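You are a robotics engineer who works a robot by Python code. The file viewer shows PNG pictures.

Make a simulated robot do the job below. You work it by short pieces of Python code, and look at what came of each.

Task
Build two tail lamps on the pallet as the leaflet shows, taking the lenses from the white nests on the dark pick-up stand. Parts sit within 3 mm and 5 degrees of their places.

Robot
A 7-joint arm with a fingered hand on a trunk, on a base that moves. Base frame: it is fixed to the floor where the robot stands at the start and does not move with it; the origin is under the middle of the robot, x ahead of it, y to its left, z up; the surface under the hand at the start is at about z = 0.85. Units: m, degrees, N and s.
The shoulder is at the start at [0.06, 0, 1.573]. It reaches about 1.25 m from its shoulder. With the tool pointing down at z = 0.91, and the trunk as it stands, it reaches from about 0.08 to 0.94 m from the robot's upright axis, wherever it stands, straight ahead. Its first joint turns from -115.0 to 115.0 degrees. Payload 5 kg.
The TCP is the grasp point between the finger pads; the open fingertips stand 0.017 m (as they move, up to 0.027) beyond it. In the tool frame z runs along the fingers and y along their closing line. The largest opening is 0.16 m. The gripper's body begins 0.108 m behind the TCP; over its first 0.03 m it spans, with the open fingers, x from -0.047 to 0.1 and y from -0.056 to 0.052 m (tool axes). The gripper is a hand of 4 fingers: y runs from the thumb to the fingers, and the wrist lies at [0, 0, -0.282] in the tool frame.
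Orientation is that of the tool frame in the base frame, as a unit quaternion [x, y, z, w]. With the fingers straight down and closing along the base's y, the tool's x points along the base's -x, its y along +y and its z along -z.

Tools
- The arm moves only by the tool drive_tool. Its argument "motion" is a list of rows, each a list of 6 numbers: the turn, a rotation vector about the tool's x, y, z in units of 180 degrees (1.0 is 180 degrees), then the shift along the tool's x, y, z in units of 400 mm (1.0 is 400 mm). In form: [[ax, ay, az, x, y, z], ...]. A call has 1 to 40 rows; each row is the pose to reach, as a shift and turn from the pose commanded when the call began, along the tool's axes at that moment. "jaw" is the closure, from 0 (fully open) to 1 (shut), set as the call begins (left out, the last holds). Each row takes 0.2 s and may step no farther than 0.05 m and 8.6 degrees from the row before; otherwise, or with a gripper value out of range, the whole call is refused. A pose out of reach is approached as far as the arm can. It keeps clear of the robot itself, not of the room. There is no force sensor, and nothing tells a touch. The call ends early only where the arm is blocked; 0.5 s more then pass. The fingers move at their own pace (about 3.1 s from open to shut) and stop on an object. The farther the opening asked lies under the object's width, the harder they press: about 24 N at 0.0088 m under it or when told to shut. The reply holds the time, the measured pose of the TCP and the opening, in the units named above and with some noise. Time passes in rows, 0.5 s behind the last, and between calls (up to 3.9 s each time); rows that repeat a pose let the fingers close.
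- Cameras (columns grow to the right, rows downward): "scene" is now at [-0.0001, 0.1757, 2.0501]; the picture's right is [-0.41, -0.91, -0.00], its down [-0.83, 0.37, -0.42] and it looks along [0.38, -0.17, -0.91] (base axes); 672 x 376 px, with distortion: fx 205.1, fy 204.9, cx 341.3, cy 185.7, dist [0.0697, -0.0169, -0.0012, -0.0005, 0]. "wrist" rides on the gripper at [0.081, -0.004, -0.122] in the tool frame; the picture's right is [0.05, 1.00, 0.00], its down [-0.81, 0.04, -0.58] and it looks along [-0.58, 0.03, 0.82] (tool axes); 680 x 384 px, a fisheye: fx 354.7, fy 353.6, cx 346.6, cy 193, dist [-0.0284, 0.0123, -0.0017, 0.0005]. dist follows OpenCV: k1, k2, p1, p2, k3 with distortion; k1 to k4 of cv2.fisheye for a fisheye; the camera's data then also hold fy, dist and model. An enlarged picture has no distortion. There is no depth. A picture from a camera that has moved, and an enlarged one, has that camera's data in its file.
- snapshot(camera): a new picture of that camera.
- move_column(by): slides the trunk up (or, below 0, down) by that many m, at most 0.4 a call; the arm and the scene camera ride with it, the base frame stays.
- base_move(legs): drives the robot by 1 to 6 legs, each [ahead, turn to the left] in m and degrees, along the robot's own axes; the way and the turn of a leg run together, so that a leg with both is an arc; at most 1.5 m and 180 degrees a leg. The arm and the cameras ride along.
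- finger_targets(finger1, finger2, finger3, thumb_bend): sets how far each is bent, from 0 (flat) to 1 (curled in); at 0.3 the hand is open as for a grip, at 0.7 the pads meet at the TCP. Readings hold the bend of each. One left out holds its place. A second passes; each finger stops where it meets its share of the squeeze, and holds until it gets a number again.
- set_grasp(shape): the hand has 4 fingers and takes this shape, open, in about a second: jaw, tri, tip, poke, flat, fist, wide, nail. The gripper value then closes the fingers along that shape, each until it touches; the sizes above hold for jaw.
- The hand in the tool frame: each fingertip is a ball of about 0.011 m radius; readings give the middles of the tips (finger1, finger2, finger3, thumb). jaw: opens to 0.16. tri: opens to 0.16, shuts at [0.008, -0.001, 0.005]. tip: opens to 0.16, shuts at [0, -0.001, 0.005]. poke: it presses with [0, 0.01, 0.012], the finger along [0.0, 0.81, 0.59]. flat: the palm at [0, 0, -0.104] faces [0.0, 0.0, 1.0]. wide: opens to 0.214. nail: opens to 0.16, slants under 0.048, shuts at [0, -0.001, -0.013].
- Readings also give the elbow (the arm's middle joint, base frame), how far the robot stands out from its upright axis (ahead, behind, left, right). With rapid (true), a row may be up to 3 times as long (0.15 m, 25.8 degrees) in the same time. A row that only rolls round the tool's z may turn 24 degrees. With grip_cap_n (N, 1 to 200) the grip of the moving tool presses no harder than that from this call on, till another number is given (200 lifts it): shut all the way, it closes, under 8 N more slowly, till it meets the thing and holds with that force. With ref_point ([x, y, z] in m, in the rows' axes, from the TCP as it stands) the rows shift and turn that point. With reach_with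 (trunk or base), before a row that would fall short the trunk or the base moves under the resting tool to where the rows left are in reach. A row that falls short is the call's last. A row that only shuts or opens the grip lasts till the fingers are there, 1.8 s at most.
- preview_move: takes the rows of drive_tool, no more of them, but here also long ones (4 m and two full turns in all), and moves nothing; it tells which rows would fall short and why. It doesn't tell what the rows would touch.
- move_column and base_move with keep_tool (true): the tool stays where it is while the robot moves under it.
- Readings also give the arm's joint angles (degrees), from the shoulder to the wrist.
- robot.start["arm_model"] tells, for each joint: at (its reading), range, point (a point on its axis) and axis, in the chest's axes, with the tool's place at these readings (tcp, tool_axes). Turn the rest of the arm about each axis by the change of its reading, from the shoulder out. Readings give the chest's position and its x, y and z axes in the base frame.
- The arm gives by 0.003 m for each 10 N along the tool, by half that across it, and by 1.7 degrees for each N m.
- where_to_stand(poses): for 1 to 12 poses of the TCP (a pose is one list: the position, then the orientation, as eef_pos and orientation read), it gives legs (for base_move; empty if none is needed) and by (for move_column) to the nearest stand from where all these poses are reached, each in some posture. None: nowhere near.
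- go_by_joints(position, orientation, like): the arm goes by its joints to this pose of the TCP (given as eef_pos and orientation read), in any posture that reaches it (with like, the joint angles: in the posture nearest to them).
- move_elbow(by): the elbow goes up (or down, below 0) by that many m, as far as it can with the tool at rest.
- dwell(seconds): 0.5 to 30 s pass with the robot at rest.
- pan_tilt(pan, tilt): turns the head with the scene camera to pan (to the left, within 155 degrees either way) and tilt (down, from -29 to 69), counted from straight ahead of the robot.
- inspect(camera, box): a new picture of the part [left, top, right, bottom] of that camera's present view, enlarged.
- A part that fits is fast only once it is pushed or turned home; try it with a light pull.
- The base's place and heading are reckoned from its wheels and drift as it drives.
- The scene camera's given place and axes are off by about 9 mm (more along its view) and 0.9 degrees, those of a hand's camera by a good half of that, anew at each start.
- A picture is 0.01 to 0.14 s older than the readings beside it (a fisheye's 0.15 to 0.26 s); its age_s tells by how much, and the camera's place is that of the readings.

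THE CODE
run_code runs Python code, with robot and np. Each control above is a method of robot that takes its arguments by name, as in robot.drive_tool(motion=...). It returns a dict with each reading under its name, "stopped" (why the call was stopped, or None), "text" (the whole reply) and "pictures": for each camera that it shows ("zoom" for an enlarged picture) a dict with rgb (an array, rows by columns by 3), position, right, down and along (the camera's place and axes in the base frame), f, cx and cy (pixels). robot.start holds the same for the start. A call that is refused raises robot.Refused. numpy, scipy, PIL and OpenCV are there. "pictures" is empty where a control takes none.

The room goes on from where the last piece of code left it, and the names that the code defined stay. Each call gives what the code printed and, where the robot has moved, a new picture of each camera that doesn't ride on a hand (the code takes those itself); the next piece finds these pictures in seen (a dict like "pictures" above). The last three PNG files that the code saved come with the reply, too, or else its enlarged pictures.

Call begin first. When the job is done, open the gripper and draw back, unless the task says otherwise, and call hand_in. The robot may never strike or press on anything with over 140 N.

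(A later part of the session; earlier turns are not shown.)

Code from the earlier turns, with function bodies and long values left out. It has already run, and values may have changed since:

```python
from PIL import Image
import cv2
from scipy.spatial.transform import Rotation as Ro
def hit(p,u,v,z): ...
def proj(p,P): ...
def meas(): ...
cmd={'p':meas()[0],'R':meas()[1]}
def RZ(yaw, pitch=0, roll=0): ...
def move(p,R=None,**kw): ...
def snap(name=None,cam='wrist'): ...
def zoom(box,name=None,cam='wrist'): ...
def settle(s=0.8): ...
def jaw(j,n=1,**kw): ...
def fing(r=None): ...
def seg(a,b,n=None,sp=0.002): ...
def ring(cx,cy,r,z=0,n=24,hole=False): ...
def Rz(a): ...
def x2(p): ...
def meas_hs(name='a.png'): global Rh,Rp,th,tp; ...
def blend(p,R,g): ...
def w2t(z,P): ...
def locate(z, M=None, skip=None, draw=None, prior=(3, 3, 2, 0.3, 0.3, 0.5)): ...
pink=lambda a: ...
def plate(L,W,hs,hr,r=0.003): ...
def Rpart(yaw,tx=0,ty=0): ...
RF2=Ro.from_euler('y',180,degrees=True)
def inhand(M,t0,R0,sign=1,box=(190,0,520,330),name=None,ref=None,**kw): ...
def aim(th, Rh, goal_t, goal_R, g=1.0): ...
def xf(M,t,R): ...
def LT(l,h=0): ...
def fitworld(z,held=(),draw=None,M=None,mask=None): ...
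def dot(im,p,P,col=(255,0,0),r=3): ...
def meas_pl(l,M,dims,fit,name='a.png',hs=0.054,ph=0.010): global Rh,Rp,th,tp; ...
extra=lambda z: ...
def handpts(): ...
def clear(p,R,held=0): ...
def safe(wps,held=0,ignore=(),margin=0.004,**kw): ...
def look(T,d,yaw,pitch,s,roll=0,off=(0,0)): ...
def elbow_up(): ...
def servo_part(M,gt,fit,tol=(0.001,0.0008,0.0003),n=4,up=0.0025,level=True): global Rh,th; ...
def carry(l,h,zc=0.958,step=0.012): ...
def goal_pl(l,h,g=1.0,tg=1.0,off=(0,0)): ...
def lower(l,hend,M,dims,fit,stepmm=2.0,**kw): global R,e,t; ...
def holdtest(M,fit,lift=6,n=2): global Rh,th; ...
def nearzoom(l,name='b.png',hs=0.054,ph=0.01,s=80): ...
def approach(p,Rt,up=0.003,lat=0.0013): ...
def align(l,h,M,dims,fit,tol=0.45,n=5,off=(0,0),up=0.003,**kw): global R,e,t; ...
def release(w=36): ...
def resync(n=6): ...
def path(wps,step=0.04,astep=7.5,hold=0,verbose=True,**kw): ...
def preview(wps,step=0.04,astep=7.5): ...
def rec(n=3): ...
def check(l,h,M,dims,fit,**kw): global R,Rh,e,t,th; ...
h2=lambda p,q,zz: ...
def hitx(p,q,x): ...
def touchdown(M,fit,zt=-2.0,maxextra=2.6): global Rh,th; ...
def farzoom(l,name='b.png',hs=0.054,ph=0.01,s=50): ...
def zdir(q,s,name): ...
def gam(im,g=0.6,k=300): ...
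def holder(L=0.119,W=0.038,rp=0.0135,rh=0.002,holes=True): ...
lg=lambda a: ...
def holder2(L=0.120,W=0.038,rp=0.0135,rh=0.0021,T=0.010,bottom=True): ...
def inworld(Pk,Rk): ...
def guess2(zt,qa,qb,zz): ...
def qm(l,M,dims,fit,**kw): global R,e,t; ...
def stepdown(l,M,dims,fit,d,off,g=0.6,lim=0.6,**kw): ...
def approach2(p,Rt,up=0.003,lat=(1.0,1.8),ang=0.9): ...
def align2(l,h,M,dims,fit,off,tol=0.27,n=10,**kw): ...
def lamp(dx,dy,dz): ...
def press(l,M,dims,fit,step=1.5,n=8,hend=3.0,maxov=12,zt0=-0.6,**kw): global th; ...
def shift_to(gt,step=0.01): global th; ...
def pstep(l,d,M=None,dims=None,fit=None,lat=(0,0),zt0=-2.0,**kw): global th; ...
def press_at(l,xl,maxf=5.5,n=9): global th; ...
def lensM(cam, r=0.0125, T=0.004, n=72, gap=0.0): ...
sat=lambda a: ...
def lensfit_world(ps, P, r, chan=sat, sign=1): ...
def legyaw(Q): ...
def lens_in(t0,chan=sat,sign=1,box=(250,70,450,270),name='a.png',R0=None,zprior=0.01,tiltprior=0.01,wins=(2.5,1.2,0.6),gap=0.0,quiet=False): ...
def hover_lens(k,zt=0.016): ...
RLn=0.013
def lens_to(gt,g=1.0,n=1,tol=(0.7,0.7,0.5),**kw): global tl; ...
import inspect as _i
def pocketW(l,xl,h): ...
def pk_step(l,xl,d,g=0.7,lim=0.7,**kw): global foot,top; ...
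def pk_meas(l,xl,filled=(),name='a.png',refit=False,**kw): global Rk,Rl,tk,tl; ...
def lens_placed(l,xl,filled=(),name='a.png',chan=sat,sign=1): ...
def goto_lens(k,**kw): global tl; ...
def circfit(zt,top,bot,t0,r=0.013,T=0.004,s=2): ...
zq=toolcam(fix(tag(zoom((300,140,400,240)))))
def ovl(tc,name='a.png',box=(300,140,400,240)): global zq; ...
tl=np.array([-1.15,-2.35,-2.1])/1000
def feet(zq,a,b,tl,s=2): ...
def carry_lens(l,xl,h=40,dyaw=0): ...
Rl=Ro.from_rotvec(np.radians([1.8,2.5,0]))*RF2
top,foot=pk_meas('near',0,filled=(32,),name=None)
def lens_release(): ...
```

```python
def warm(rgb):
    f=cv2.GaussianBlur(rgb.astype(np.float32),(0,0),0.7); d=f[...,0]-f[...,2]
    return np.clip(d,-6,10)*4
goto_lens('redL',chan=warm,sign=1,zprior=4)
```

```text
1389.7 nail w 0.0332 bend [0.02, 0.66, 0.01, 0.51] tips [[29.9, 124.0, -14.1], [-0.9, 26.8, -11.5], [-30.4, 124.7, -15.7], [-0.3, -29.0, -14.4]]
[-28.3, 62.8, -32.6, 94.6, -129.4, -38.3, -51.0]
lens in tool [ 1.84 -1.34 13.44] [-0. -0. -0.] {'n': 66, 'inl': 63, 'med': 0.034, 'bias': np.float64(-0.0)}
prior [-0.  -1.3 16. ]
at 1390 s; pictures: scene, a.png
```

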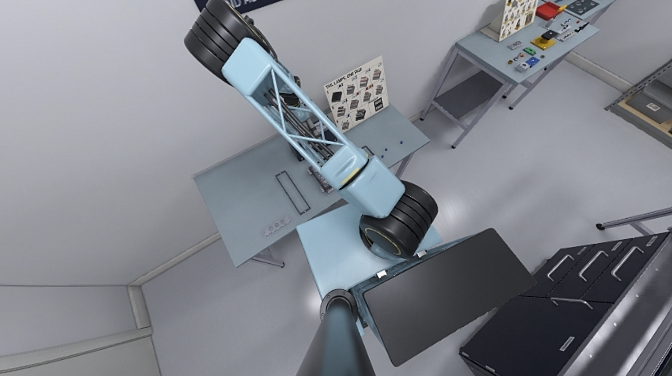

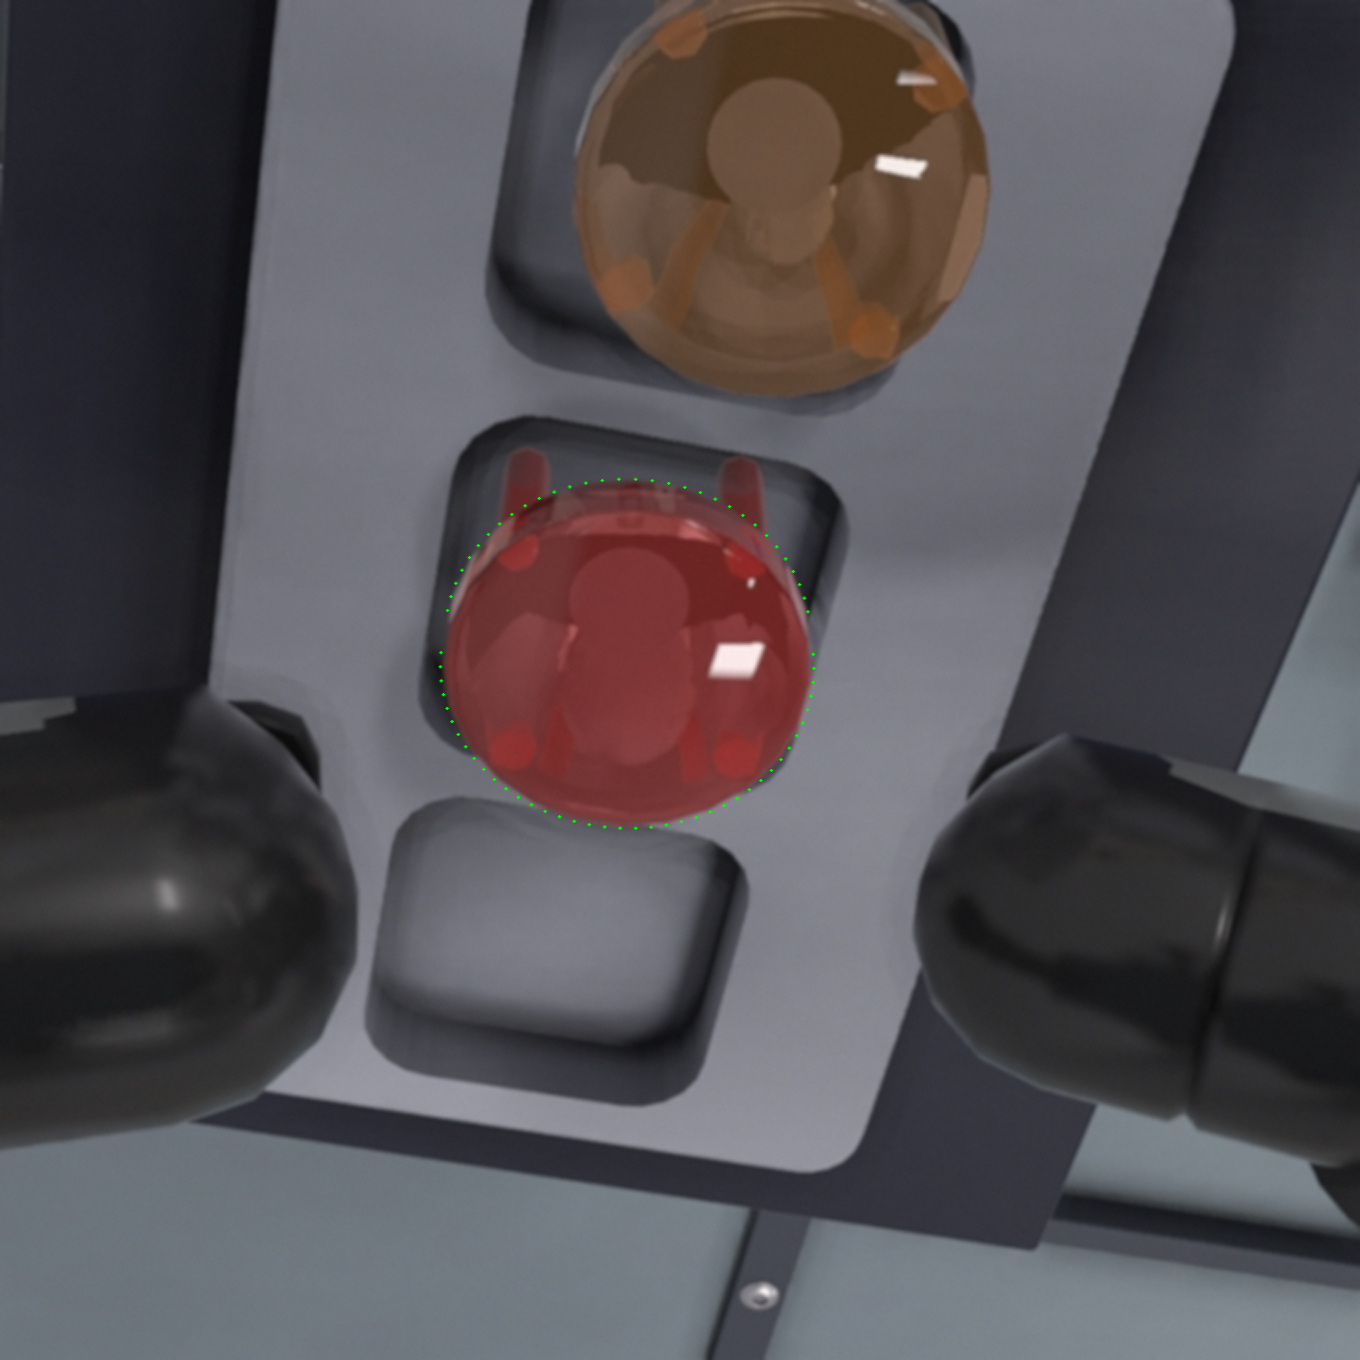

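```python
RW=0.01322
def lens_w(t0,zprior=0.01,name='a.png',**kw):
    global RLn
    RLn=RW
    try: t,R,z,im=lens_in(np.array(t0),chan=warm,sign=1,zprior=zprior,name=name,**kw)
    finally: RLn=0.013
    return t
def zkin(): return 1.0044-cmd['p'][2]
def lens_descend():
    global tl
    tl=lens_w([tl[0],tl[1],-zkin()*-1 if False else (cmd['p'][2]-1.0028)],name=None)
    for gt,tol in(([-0.5,-1.8,3],9),([-0.5,-1.9,-3.6],0.8),([-0.5,-1.9,-3.6],0.9),([-0.5,-1.9,-3.6],1.0)):
        d=tl-np.array(gt)/1000; p=cmd['p']+cmd['R'].apply(d)
        if d[2]<0.001:
            if np.abs(d[:2]).max()*1000<tol: break
            p=cmd['p']+cmd['R'].apply(d*[0.7,0.7,1]); move(p+[0,0,0.003],verbose=False)
        move(p,step=0.006,verbose=False); settle(0.6)
        tl=lens_w([gt[0]/1000,gt[1]/1000,cmd['p'][2]-1.0028],name=None)
    print(cmd['p'],meas()[0]); t=lens_w(tl,zprior=4,name=None); ovl(tl*1000)
lens_descend()
```

```text
lens in tool [-0.22 -1.27 16.8 ] [-0. -0. -0.] {'n': 66, 'inl': 52, 'med': 0.087, 'bias': np.float64(0.0)}
lens in tool [-1.07 -1.72  3.  ] [-0. -0.  0.] {'n': 66, 'inl': 54, 'med': 0.069, 'bias': np.float64(0.0)}
lens in tool [ 0.09 -2.15 -3.6 ] [-0. -0.  0.] {'n': 66, 'inl': 59, 'med': 0.072, 'bias': np.float64(0.0)}
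[0.757  0.0637 0.9992] [0.756  0.0657 0.9977]
lens in tool [ 0.65 -2.15 -4.32] [-0. -0. -0.] {'n': 66, 'inl': 64, 'med': 0.053, 'bias': np.float64(-0.0)}
at 1393 s; pictures: scene, a.png
```

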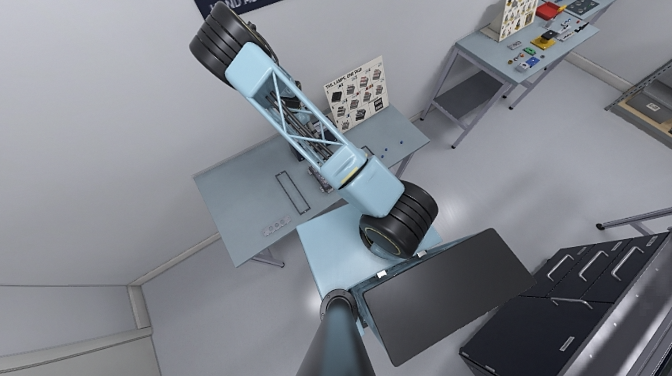

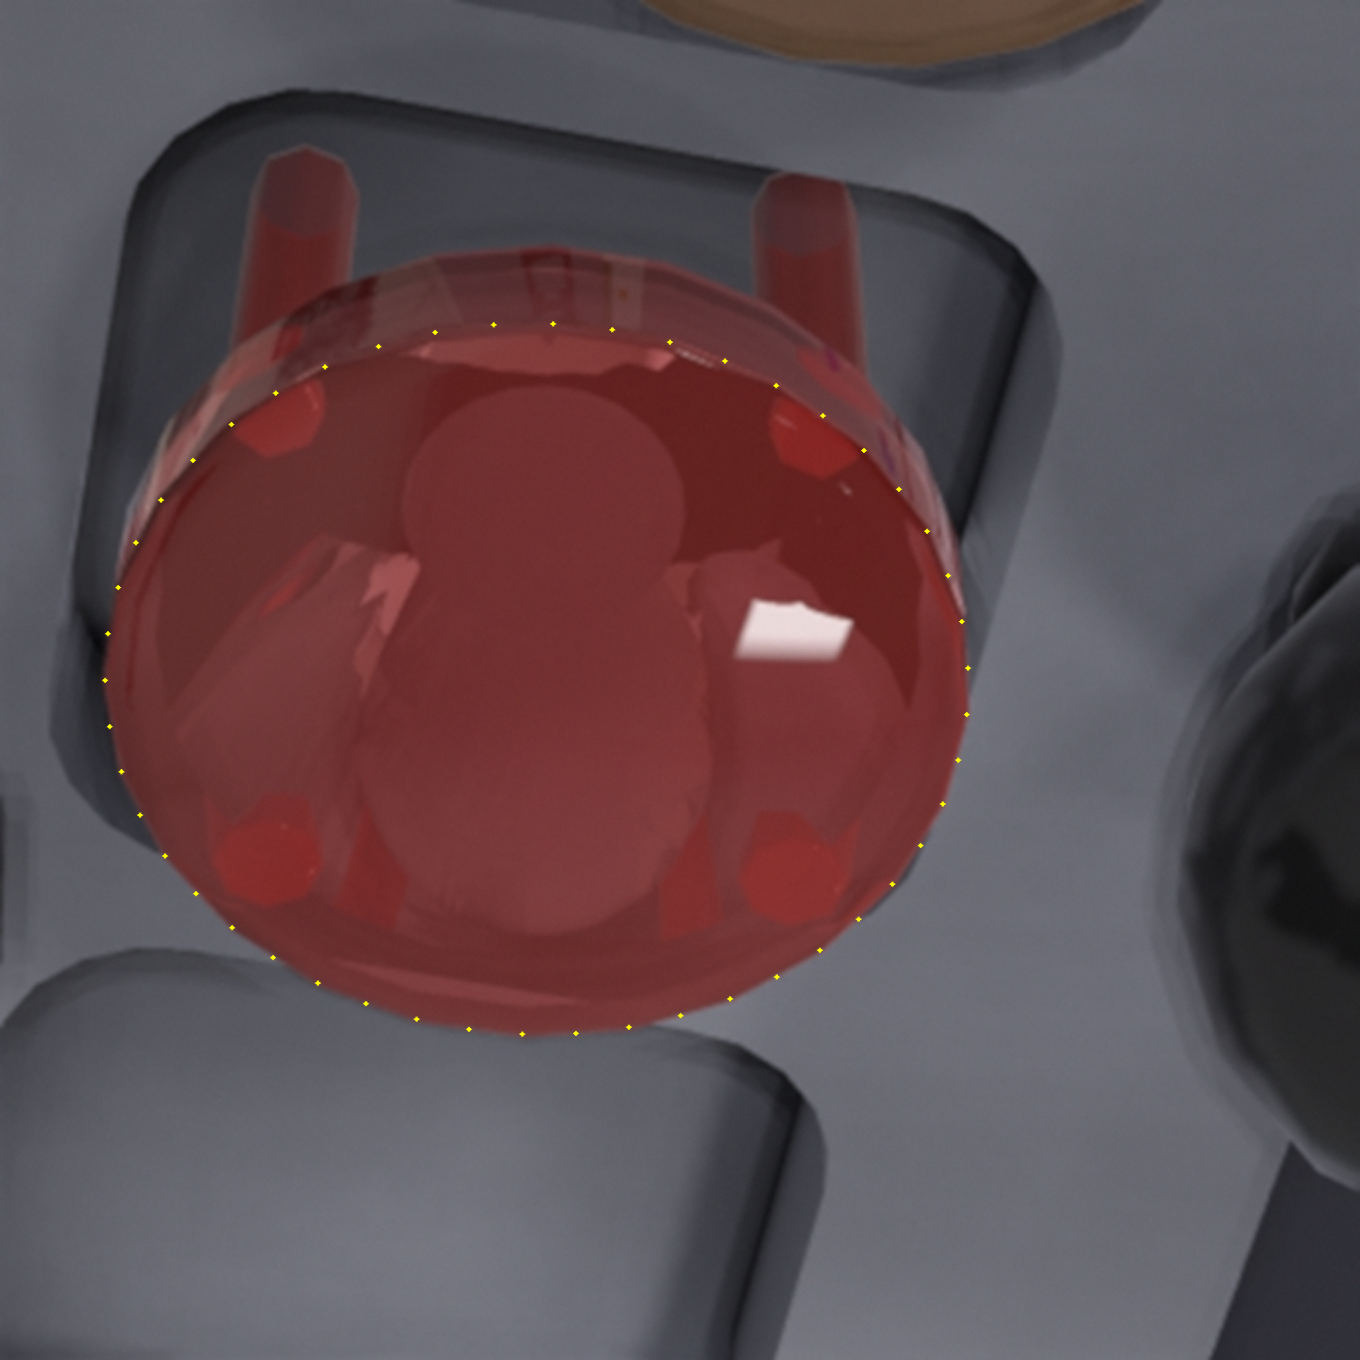

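```python
def lens_grab():
    global tl,Rl
    t0=tl.copy()
    jaw(1,3,grip_cap_n=1.5); settle(2); fing()
    t1=lens_w([t0[0],-0.0023,t0[2]],name=None)
    b=cmd['p'].copy()
    move(b+[0,0,0.005],step=0.0015,verbose=False); settle(1.5); fing()
    t2=lens_w(t1,name=None)
    if abs(t2[0]-t1[0])>0.0012: ovl(t2*1000); print('slipped?'); return False
    move(b+[0,0,0.012],step=0.002,verbose=False); settle(1.0); t3=lens_w(t2,name=None)
    if abs(t3[0]-t2[0])>0.0004: ovl(t3*1000); print('creeping?'); return False
    move(b+[0,0,0.030],step=0.004,verbose=False); settle(1.5); fing()
    dz=max(0,t3[0]-t1[0])*1.45
    tl=lens_w([t1[0],t3[1],t1[2]+dz],name=None); ovl(tl*1000); return True
lens_grab()
```

```text
1396.2 nail w 0.017 bend [0.08, 0.72, 0.08, 0.55] tips [[29.6, 114.8, -6.4], [0.1, 17.4, -11.9], [-30.5, 116.5, -9.1], [0.2, -23.2, -13.8]]
lens in tool [ 0.78 -2.38 -3.6 ] [ 0. -0. -0.] {'n': 39, 'inl': 38, 'med': 0.064, 'bias': np.float64(0.0)}
1398.8 nail w 0.0167 bend [0.08, 0.72, 0.08, 0.55] tips [[29.6, 114.8, -6.4], [0.1, 17.4, -11.9], [-30.5, 116.5, -9.1], [0.2, -23.2, -13.8]]
lens in tool [ 1.32 -2.52 -3.6 ] [ 0. -0. -0.] {'n': 38, 'inl': 37, 'med': 0.045, 'bias': np.float64(-0.0)}
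lens in tool [ 1.32 -2.51 -3.6 ] [ 0. -0. -0.] {'n': 39, 'inl': 38, 'med': 0.033, 'bias': np.float64(-0.0)}
1403.9 nail w 0.0167 bend [0.08, 0.72, 0.08, 0.55] tips [[29.6, 114.8, -6.4], [0.1, 17.4, -11.9], [-30.5, 116.5, -9.1], [0.2, -23.2, -13.8]]
lens in tool [ 0.71 -2.51 -2.82] [ 0. -0.  0.] {'n': 38, 'inl': 36, 'med': 0.124, 'bias': np.float64(0.0)}
at 1404 s; pictures: scene, a.png
```

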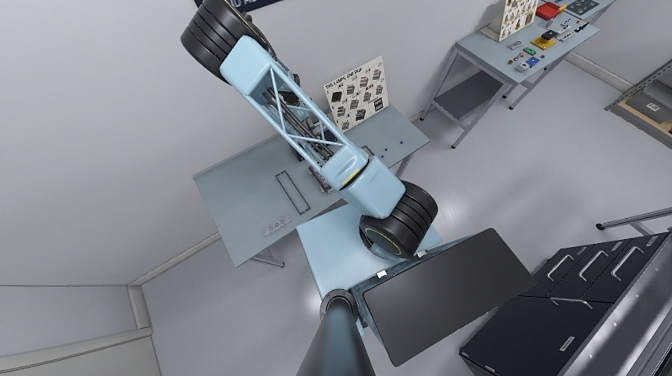

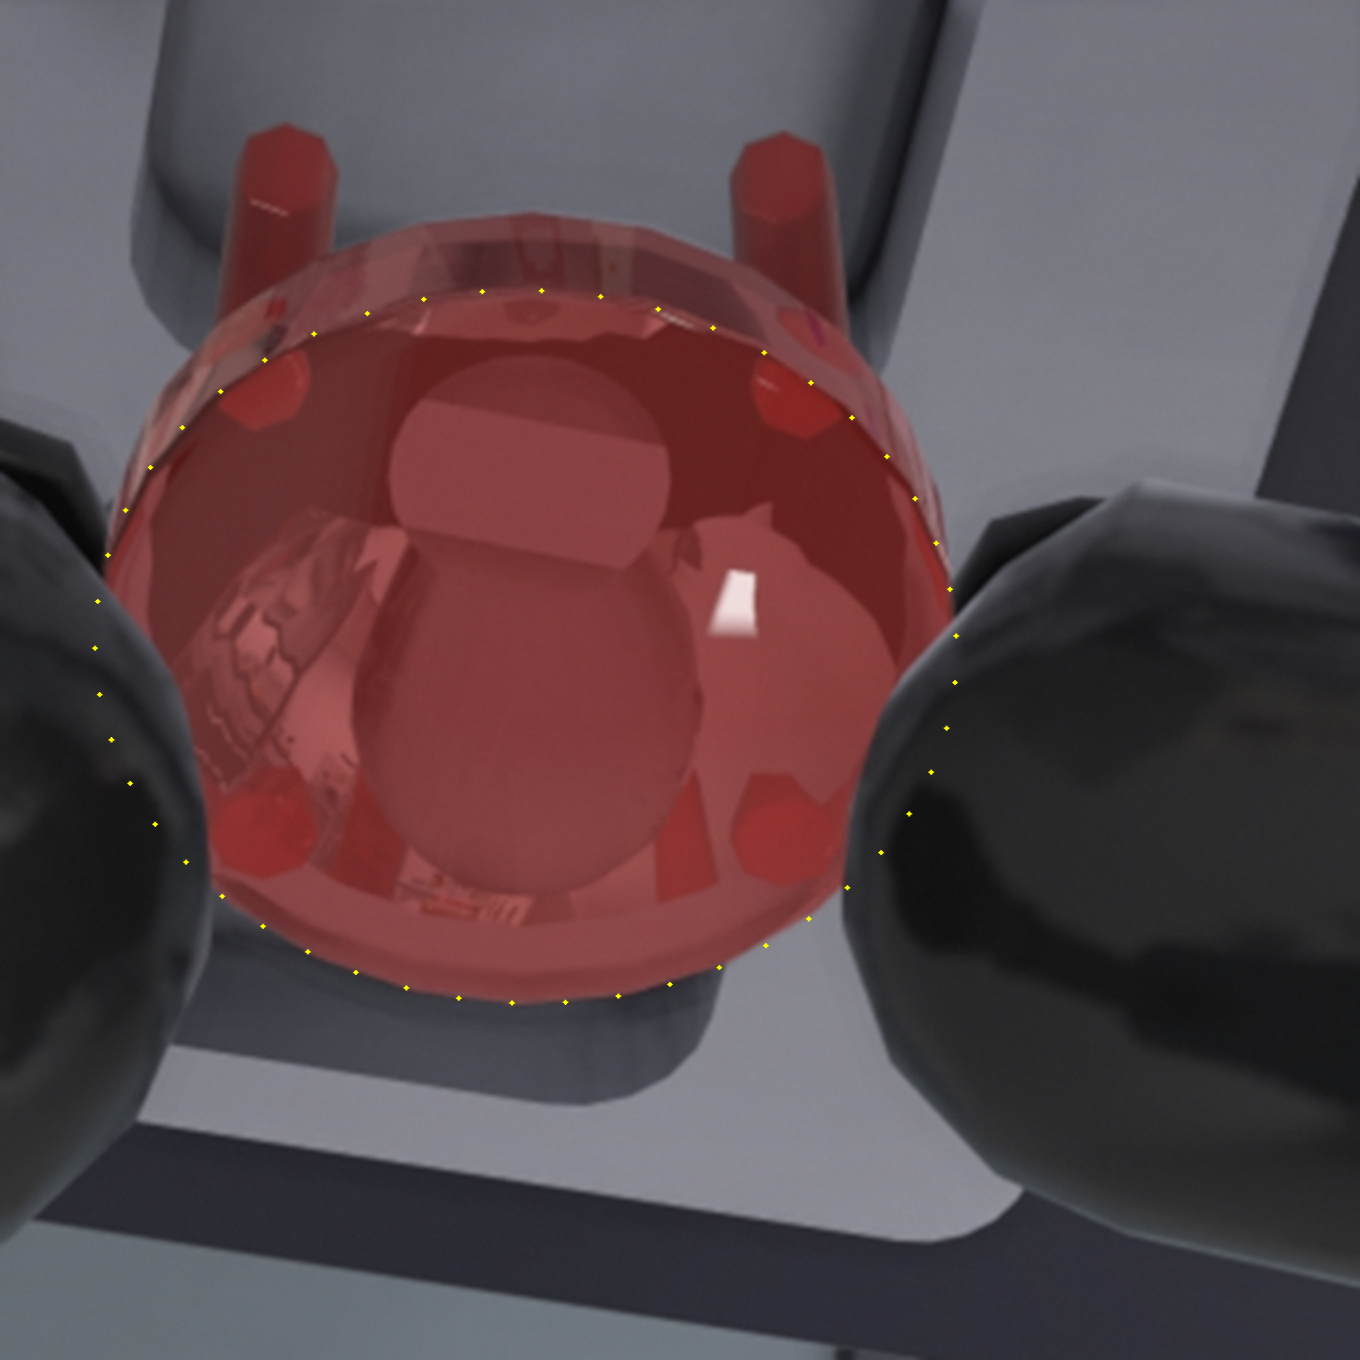

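```python
Rl,yw=feet(zq,(286,168),(782,178),tl)
Rl=Ro.from_rotvec((Rl*RF2.inv()).as_rotvec()-np.radians([0,1.0,0]))*RF2
MPK0=np.vstack([ring(x/1000,0,0.01365,0,48) for x in(-32,0,32)])
SIDES=np.vstack([seg([-0.055,-0.01885,0],[0.04,-0.01885,0],sp=0.003),seg([0.04,0.01885,0],[-0.055,0.01885,0],sp=0.003)])
MPK=np.vstack([MPK0,SIDES]); SPK=np.r_[np.ones(len(MPK0)),-np.ones(len(SIDES))]
src=_i.getsource(pk_meas).replace('tk,Rk,1,chan=lg','tk,Rk,SPK,chan=lg'); exec(src)
src=_i.getsource(lens_placed).replace('tk,Rk,1,chan=lg','tk,Rk,SPK,chan=lg').replace('if len(filled)<3: ',''); exec(src)
carry_lens('near',-32,h=42)
t=lens_w(tl,name=None)
top,foot=pk_meas('near',-32,filled=(0,32))
```

```text
feet [[8.92, -10.74, 12.68], [9.32, 5.07, 12.68]] spacing 15.8 yaw -1.5 centre [ 1.37 -2.64 12.68]
tilt [ 0.5  2.4 -0. ]
1410.2 nail w 0.0167 bend [0.08, 0.72, 0.08, 0.55] tips [[29.6, 114.8, -6.4], [0.1, 17.4, -11.9], [-30.5, 116.5, -9.1], [0.2, -23.2, -13.8]]
1412.7 nail w 0.0167 bend [0.08, 0.72, 0.08, 0.55] tips [[29.6, 114.8, -6.4], [0.1, 17.4, -11.9], [-30.5, 116.5, -9.1], [0.2, -23.2, -13.8]]
lens in tool [ 1.07 -2.52 -2.82] [ 0. -0.  0.] {'n': 19, 'inl': 13, 'med': 0.155, 'bias': np.float64(0.0)}
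top [ 0.45 -0.27 41.11] foot [ 0.06 -0.44 25.12] | tool [ 0.71 -2.51 -2.82] [0.5 1.4 0. ] yaw -0.2 66 56 0.069 cmd h 40.2 [[17.4, -11.9], [-23.2, -13.8]]
at 1413 s; pictures: scene, a.png
```

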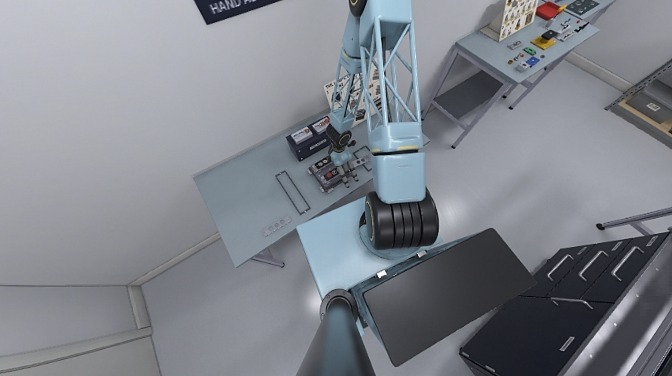

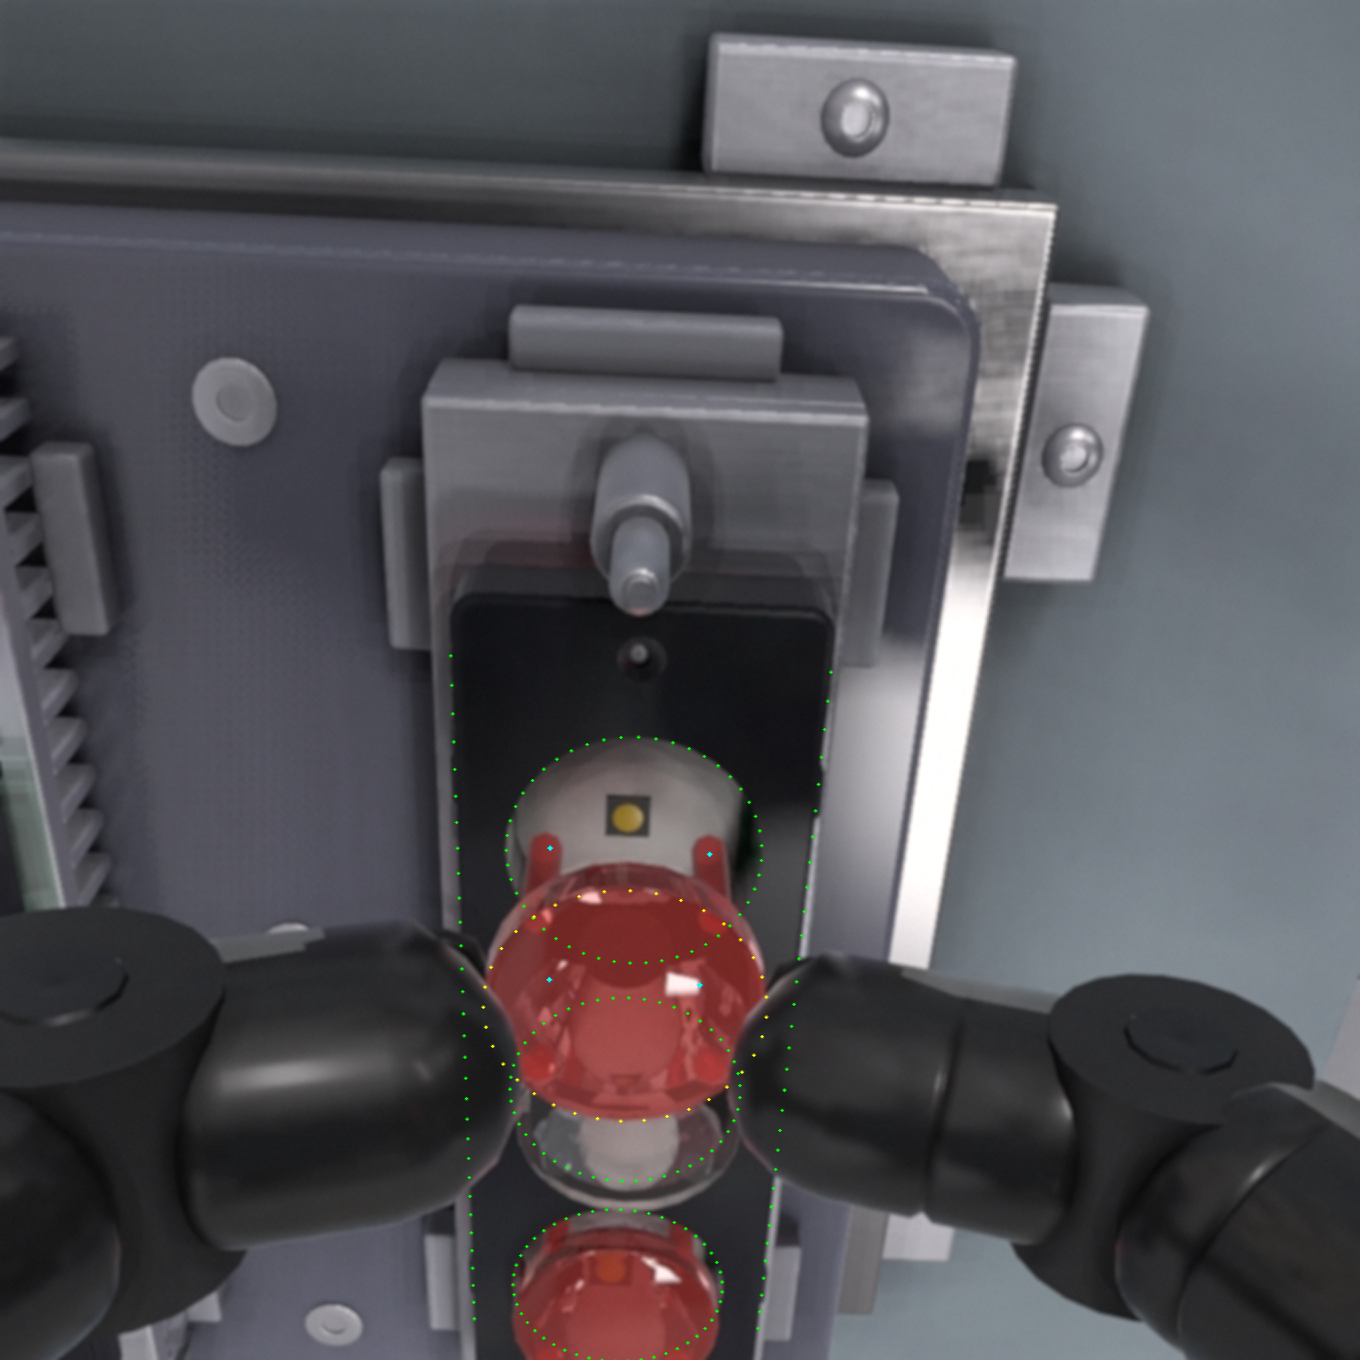

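```python
def lens_insert(l,xl,filled):
    pk_step(l,xl,max(1.3,foot[2]-18.5),g=0.8,lim=2,filled=filled,name=None)
    pk_step(l,xl,max(1.3,foot[2]-14.8),filled=filled,name=None)
    for i in range(4):
        if np.linalg.norm(foot[:2])<0.8: break
        c=-foot[:2]*0.6; p=cmd['p']+lamp(c[0],c[1],0); move(p+[0,0,0.003],verbose=False); move(p,verbose=False); settle(0.5)
        globals()['top'],globals()['foot']=pk_meas(l,xl,filled=filled,name=None)
    else: print('not centred'); pk_meas(l,xl,filled=filled); return False
    pk_step(l,xl,4.2,g=0.4,filled=filled,name=None)
    pk_step(l,xl,3.5,g=0.5,filled=filled)
    return True
lens_insert('near',-32,(0,32))
```

```text
top [ 0.32 -0.59 34.75] foot [-0.08 -0.74 18.76] | tool [ 0.71 -2.51 -2.82] [0.5 1.4 0. ] yaw -0.2 61 50 0.056 cmd h 33.6 [[17.4, -11.9], [-23.2, -13.8]]
top [ 0.17 -0.17 31.3 ] foot [-0.2  -0.35 15.31] | tool [ 0.71 -2.51 -2.82] [0.5 1.4 0. ] yaw -0.2 59 49 0.052 cmd h 29.6 [[17.4, -11.9], [-23.2, -13.8]]
top [-1.16  0.4  26.84] foot [-1.52  0.23 10.84] | tool [ 0.71 -2.51 -2.82] [0.5 1.4 0. ] yaw -0.2 32 29 0.022 cmd h 25.4 [[17.4, -11.9], [-23.2, -13.8]]
top [ 0.7   0.55 24.06] foot [0.31 0.4  8.07] | tool [ 0.71 -2.51 -2.82] [0.5 1.4 0. ] yaw -0.2 36 29 0.054 cmd h 21.9 [[17.4, -11.9], [-23.2, -13.8]]
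at 1418 s; pictures: scene, a.png
```

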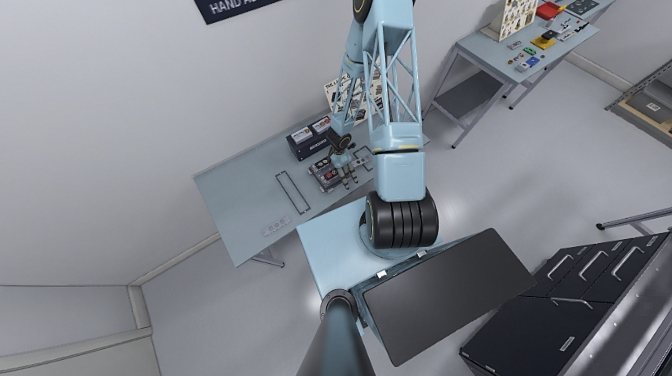

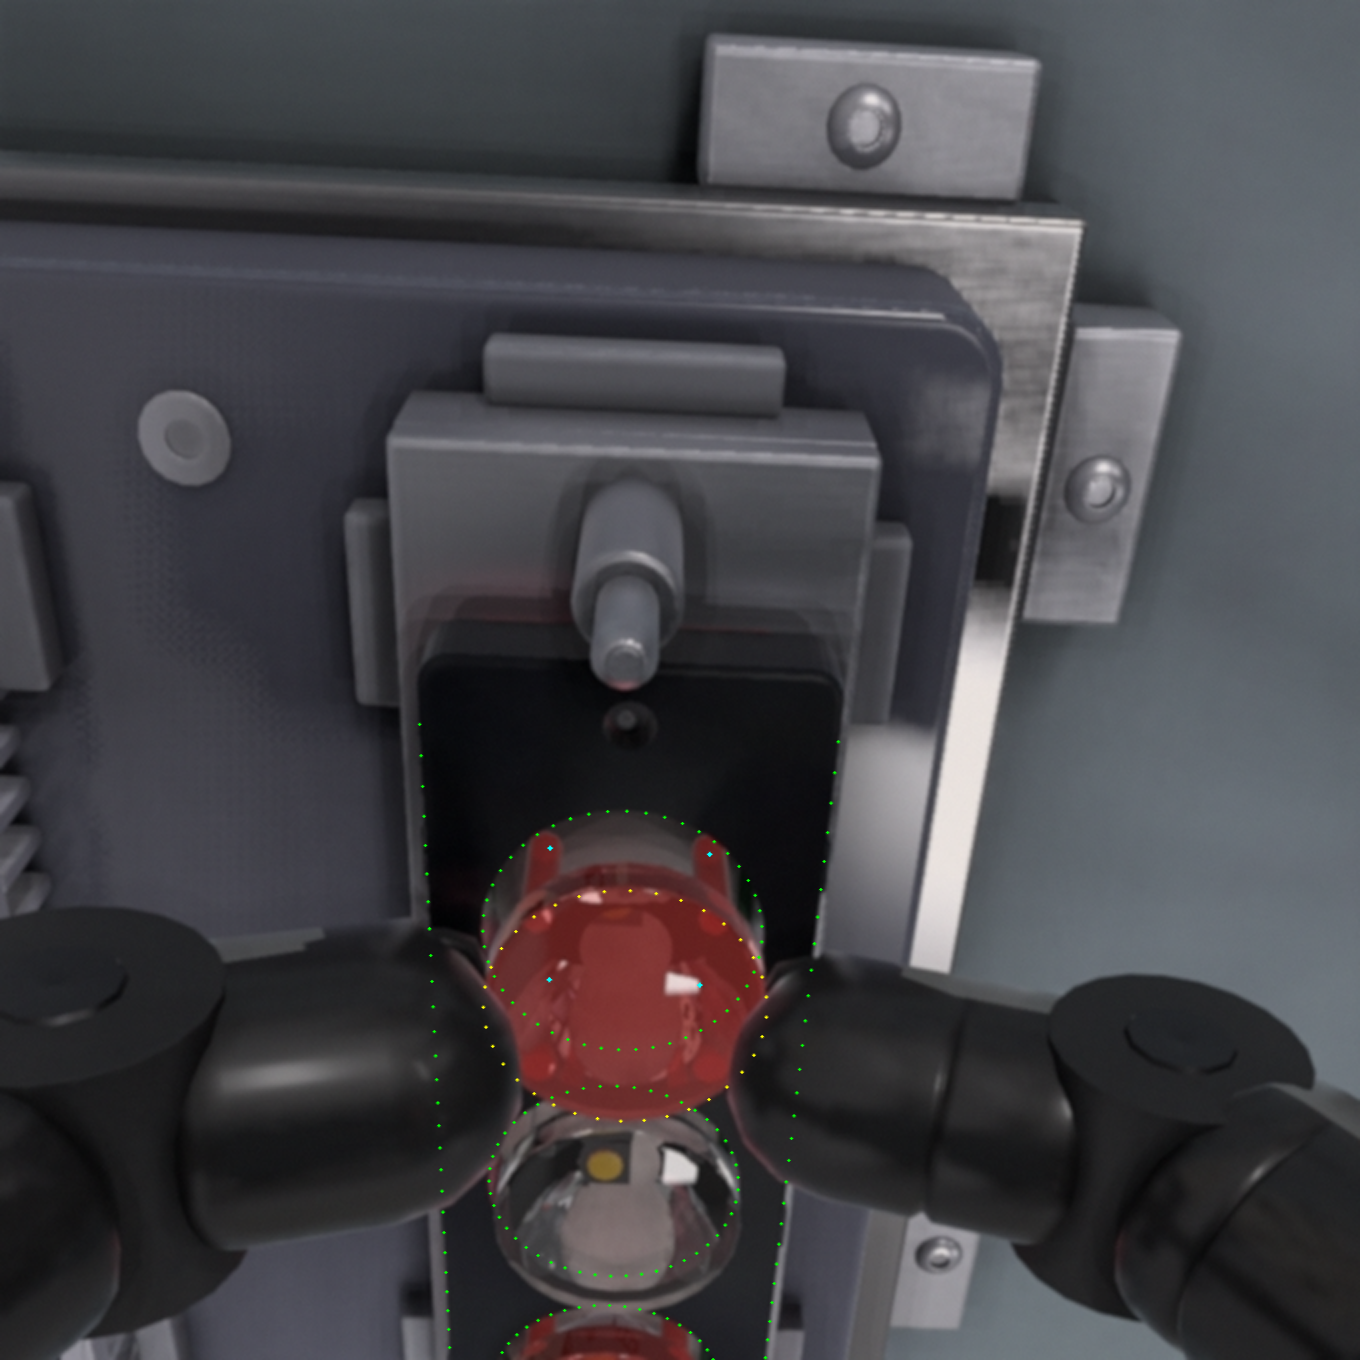

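```python
pk_step('near',-32,3.0,g=0.4,filled=(0,32),name=None)
pk_step('near',-32,2.1,g=0.2,filled=(0,32),name=None)
lens_release()
lens_placed('near',-32,filled=(-32,0,32),chan=warm)
```

```text
top [-2.17  0.33 20.36] foot [-2.58  0.17  4.36] | tool [ 0.71 -2.51 -2.82] [0.5 1.4 0. ] yaw -0.2 35 28 0.077 cmd h 18.9 [[17.4, -11.9], [-23.2, -13.8]]
top [ 0.86  0.36 18.65] foot [0.49 0.18 2.65] | tool [ 0.71 -2.51 -2.82] [0.5 1.4 0. ] yaw -0.2 32 31 0.032 cmd h 16.8 [[17.4, -11.9], [-23.2, -13.8]]
1422.4 nail w 0.0343 bend [0.01, 0.66, 0.01, 0.52] tips [[30.0, 124.1, -14.9], [0.4, 27.8, -11.8], [-29.9, 125.6, -14.8], [0.6, -30.5, -14.5]]
lens in pocket [-0.97  0.34 21.62]
at 1425 s; pictures: scene, a.png
```

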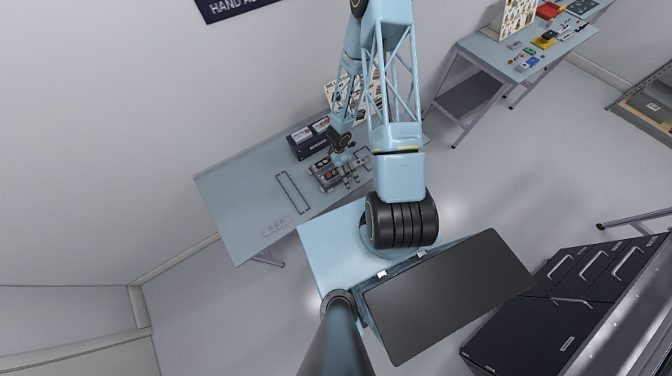

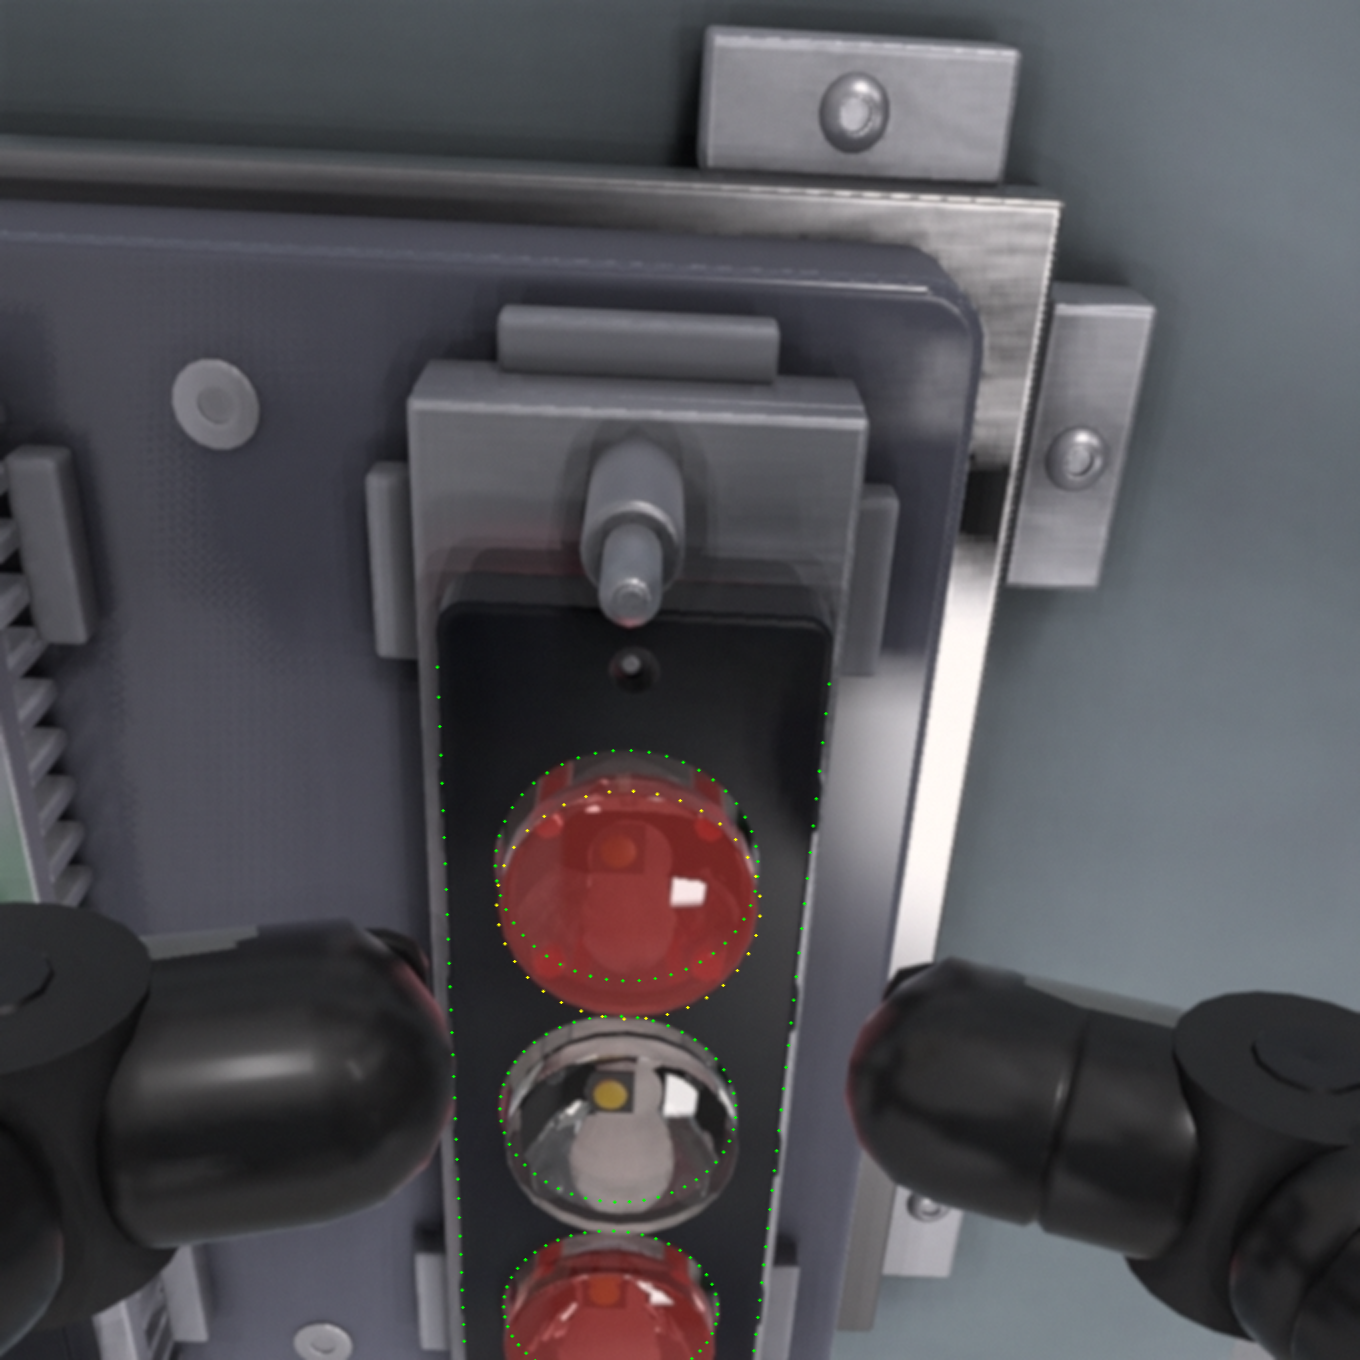

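```python
move(cmd['p']+[0,0,0.03],verbose=False); settle(0.6)
w=snap(); Image.fromarray(gam(x2(w),0.6,330)).save('a.png')
sc=snap(cam='scene'); u,v=proj(sc,cmd['p']+[-0.03,0,0.03])[0]; q=zoom([u-45,v-45,u+45,v+45],cam='scene'); Image.fromarray(gam(x2(q),0.7,300)).save('b.png')
```

```text
at 1426 s; pictures: scene, a.png, b.png
```

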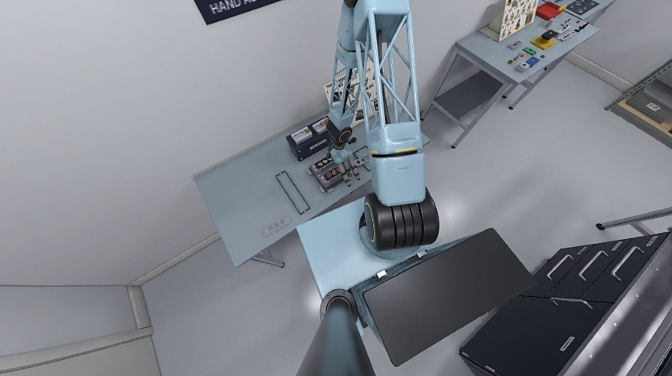

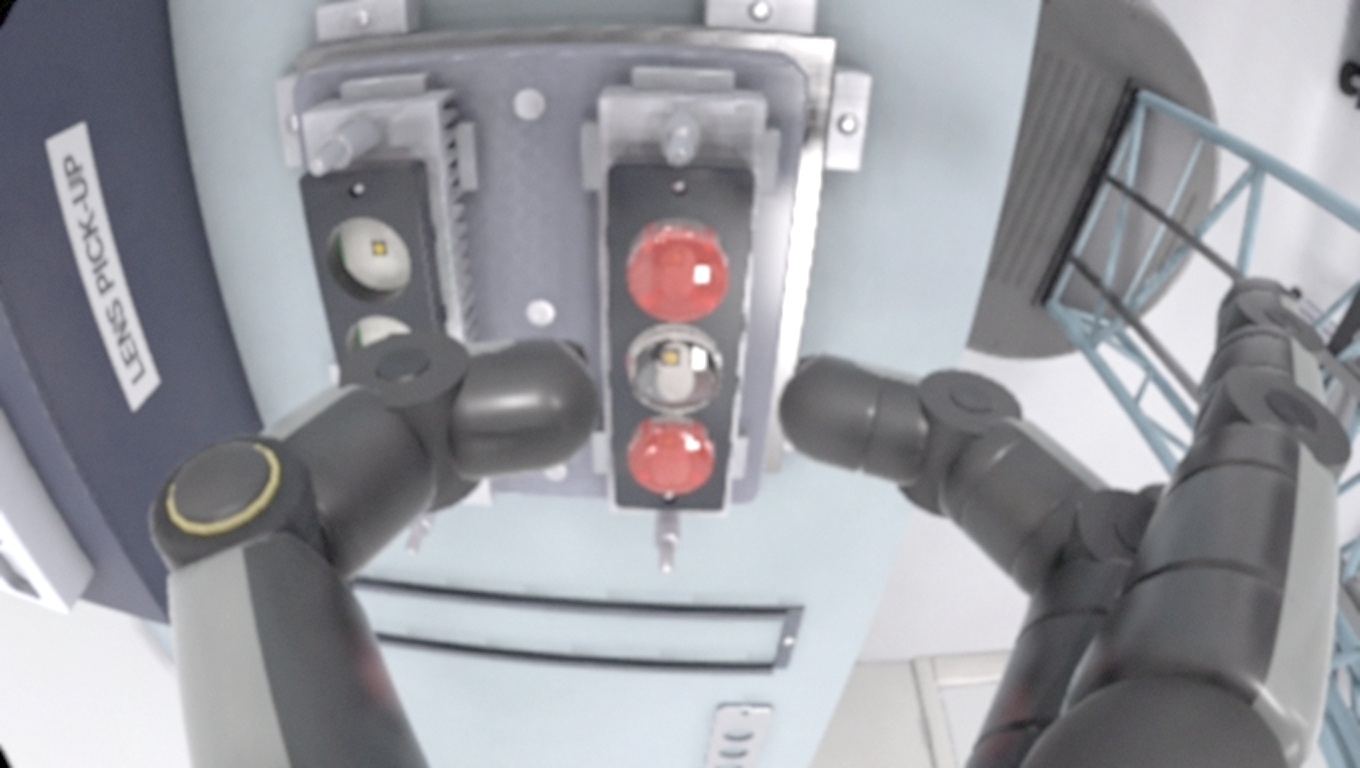

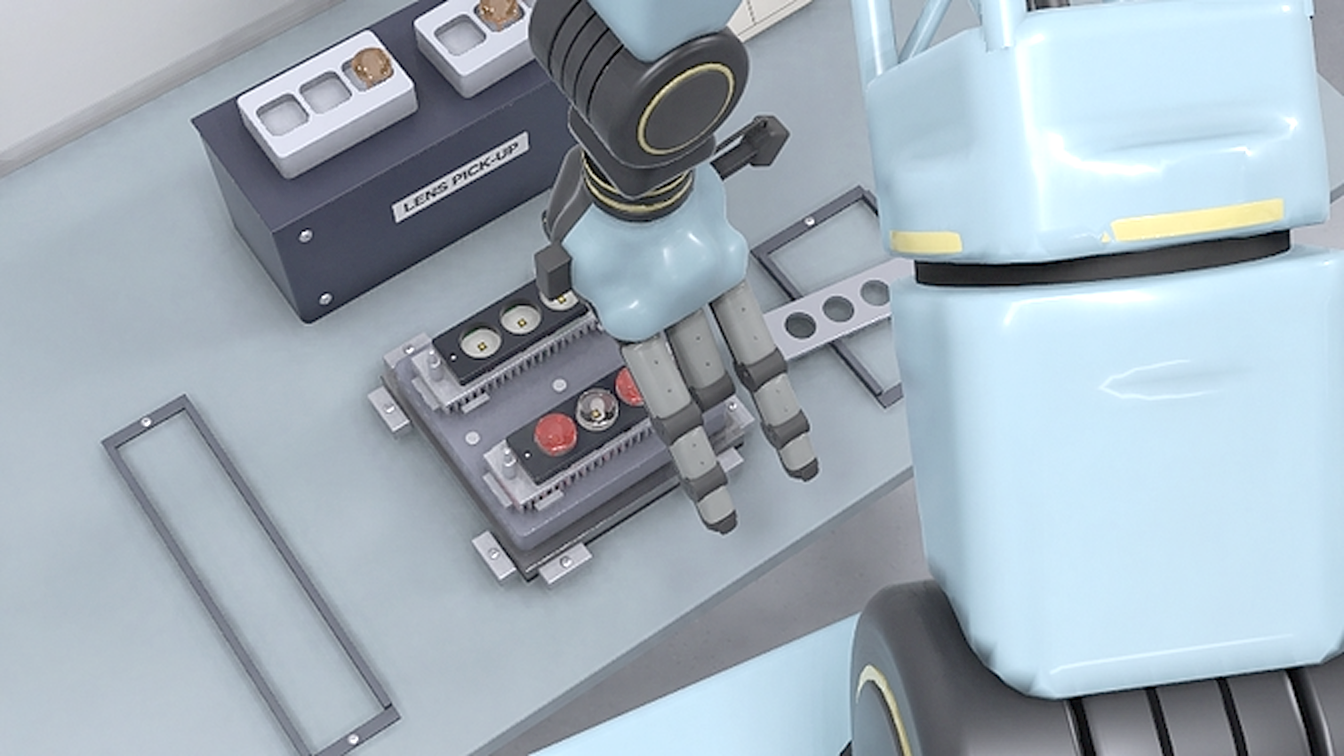

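```python
ENDE=seg([-0.060,0.014,0],[-0.060,-0.014,0],sp=0.0015)
MPK=np.vstack([MPK0,SIDES]); SPK=np.r_[np.ones(len(MPK0)),-np.ones(len(SIDES))]
goto_lens('amberL',chan=warm,sign=1,zprior=0.01,name='b.png')
lens_descend()
```

```text
1431.6 nail w 0.0343 bend [0.01, 0.66, 0.01, 0.52] tips [[30.0, 124.1, -14.9], [0.4, 27.8, -11.8], [-29.9, 125.6, -14.8], [0.6, -30.5, -14.5]]
[-26.9, 63.8, -35.1, 94.5, -126.2, -40.0, -47.3]
lens in tool [-0.5  -2.12 16.  ] [-0. -0. -0.] {'n': 65, 'inl': 47, 'med': 0.124, 'bias': np.float64(0.0)}
prior [-0.  -1.3 16. ]
lens in tool [-0.82 -2.14 16.8 ] [ 0. -0.  0.] {'n': 65, 'inl': 62, 'med': 0.047, 'bias': np.float64(0.0)}
lens in tool [-0.24 -1.49  3.  ] [-0. -0.  0.] {'n': 66, 'inl': 61, 'med': 0.047, 'bias': np.float64(0.0)}
lens in tool [-0.75 -1.74 -3.6 ] [-0. -0. -0.] {'n': 66, 'inl': 64, 'med': 0.05, 'bias': np.float64(0.0)}
[0.7614 0.0281 0.9992] [0.7607 0.0308 0.9971]
lens in tool [-0.55 -1.74 -3.86] [-0. -0. -0.] {'n': 66, 'inl': 63, 'med': 0.051, 'bias': np.float64(-0.0)}
at 1435 s; pictures: scene, b.png, a.png
```

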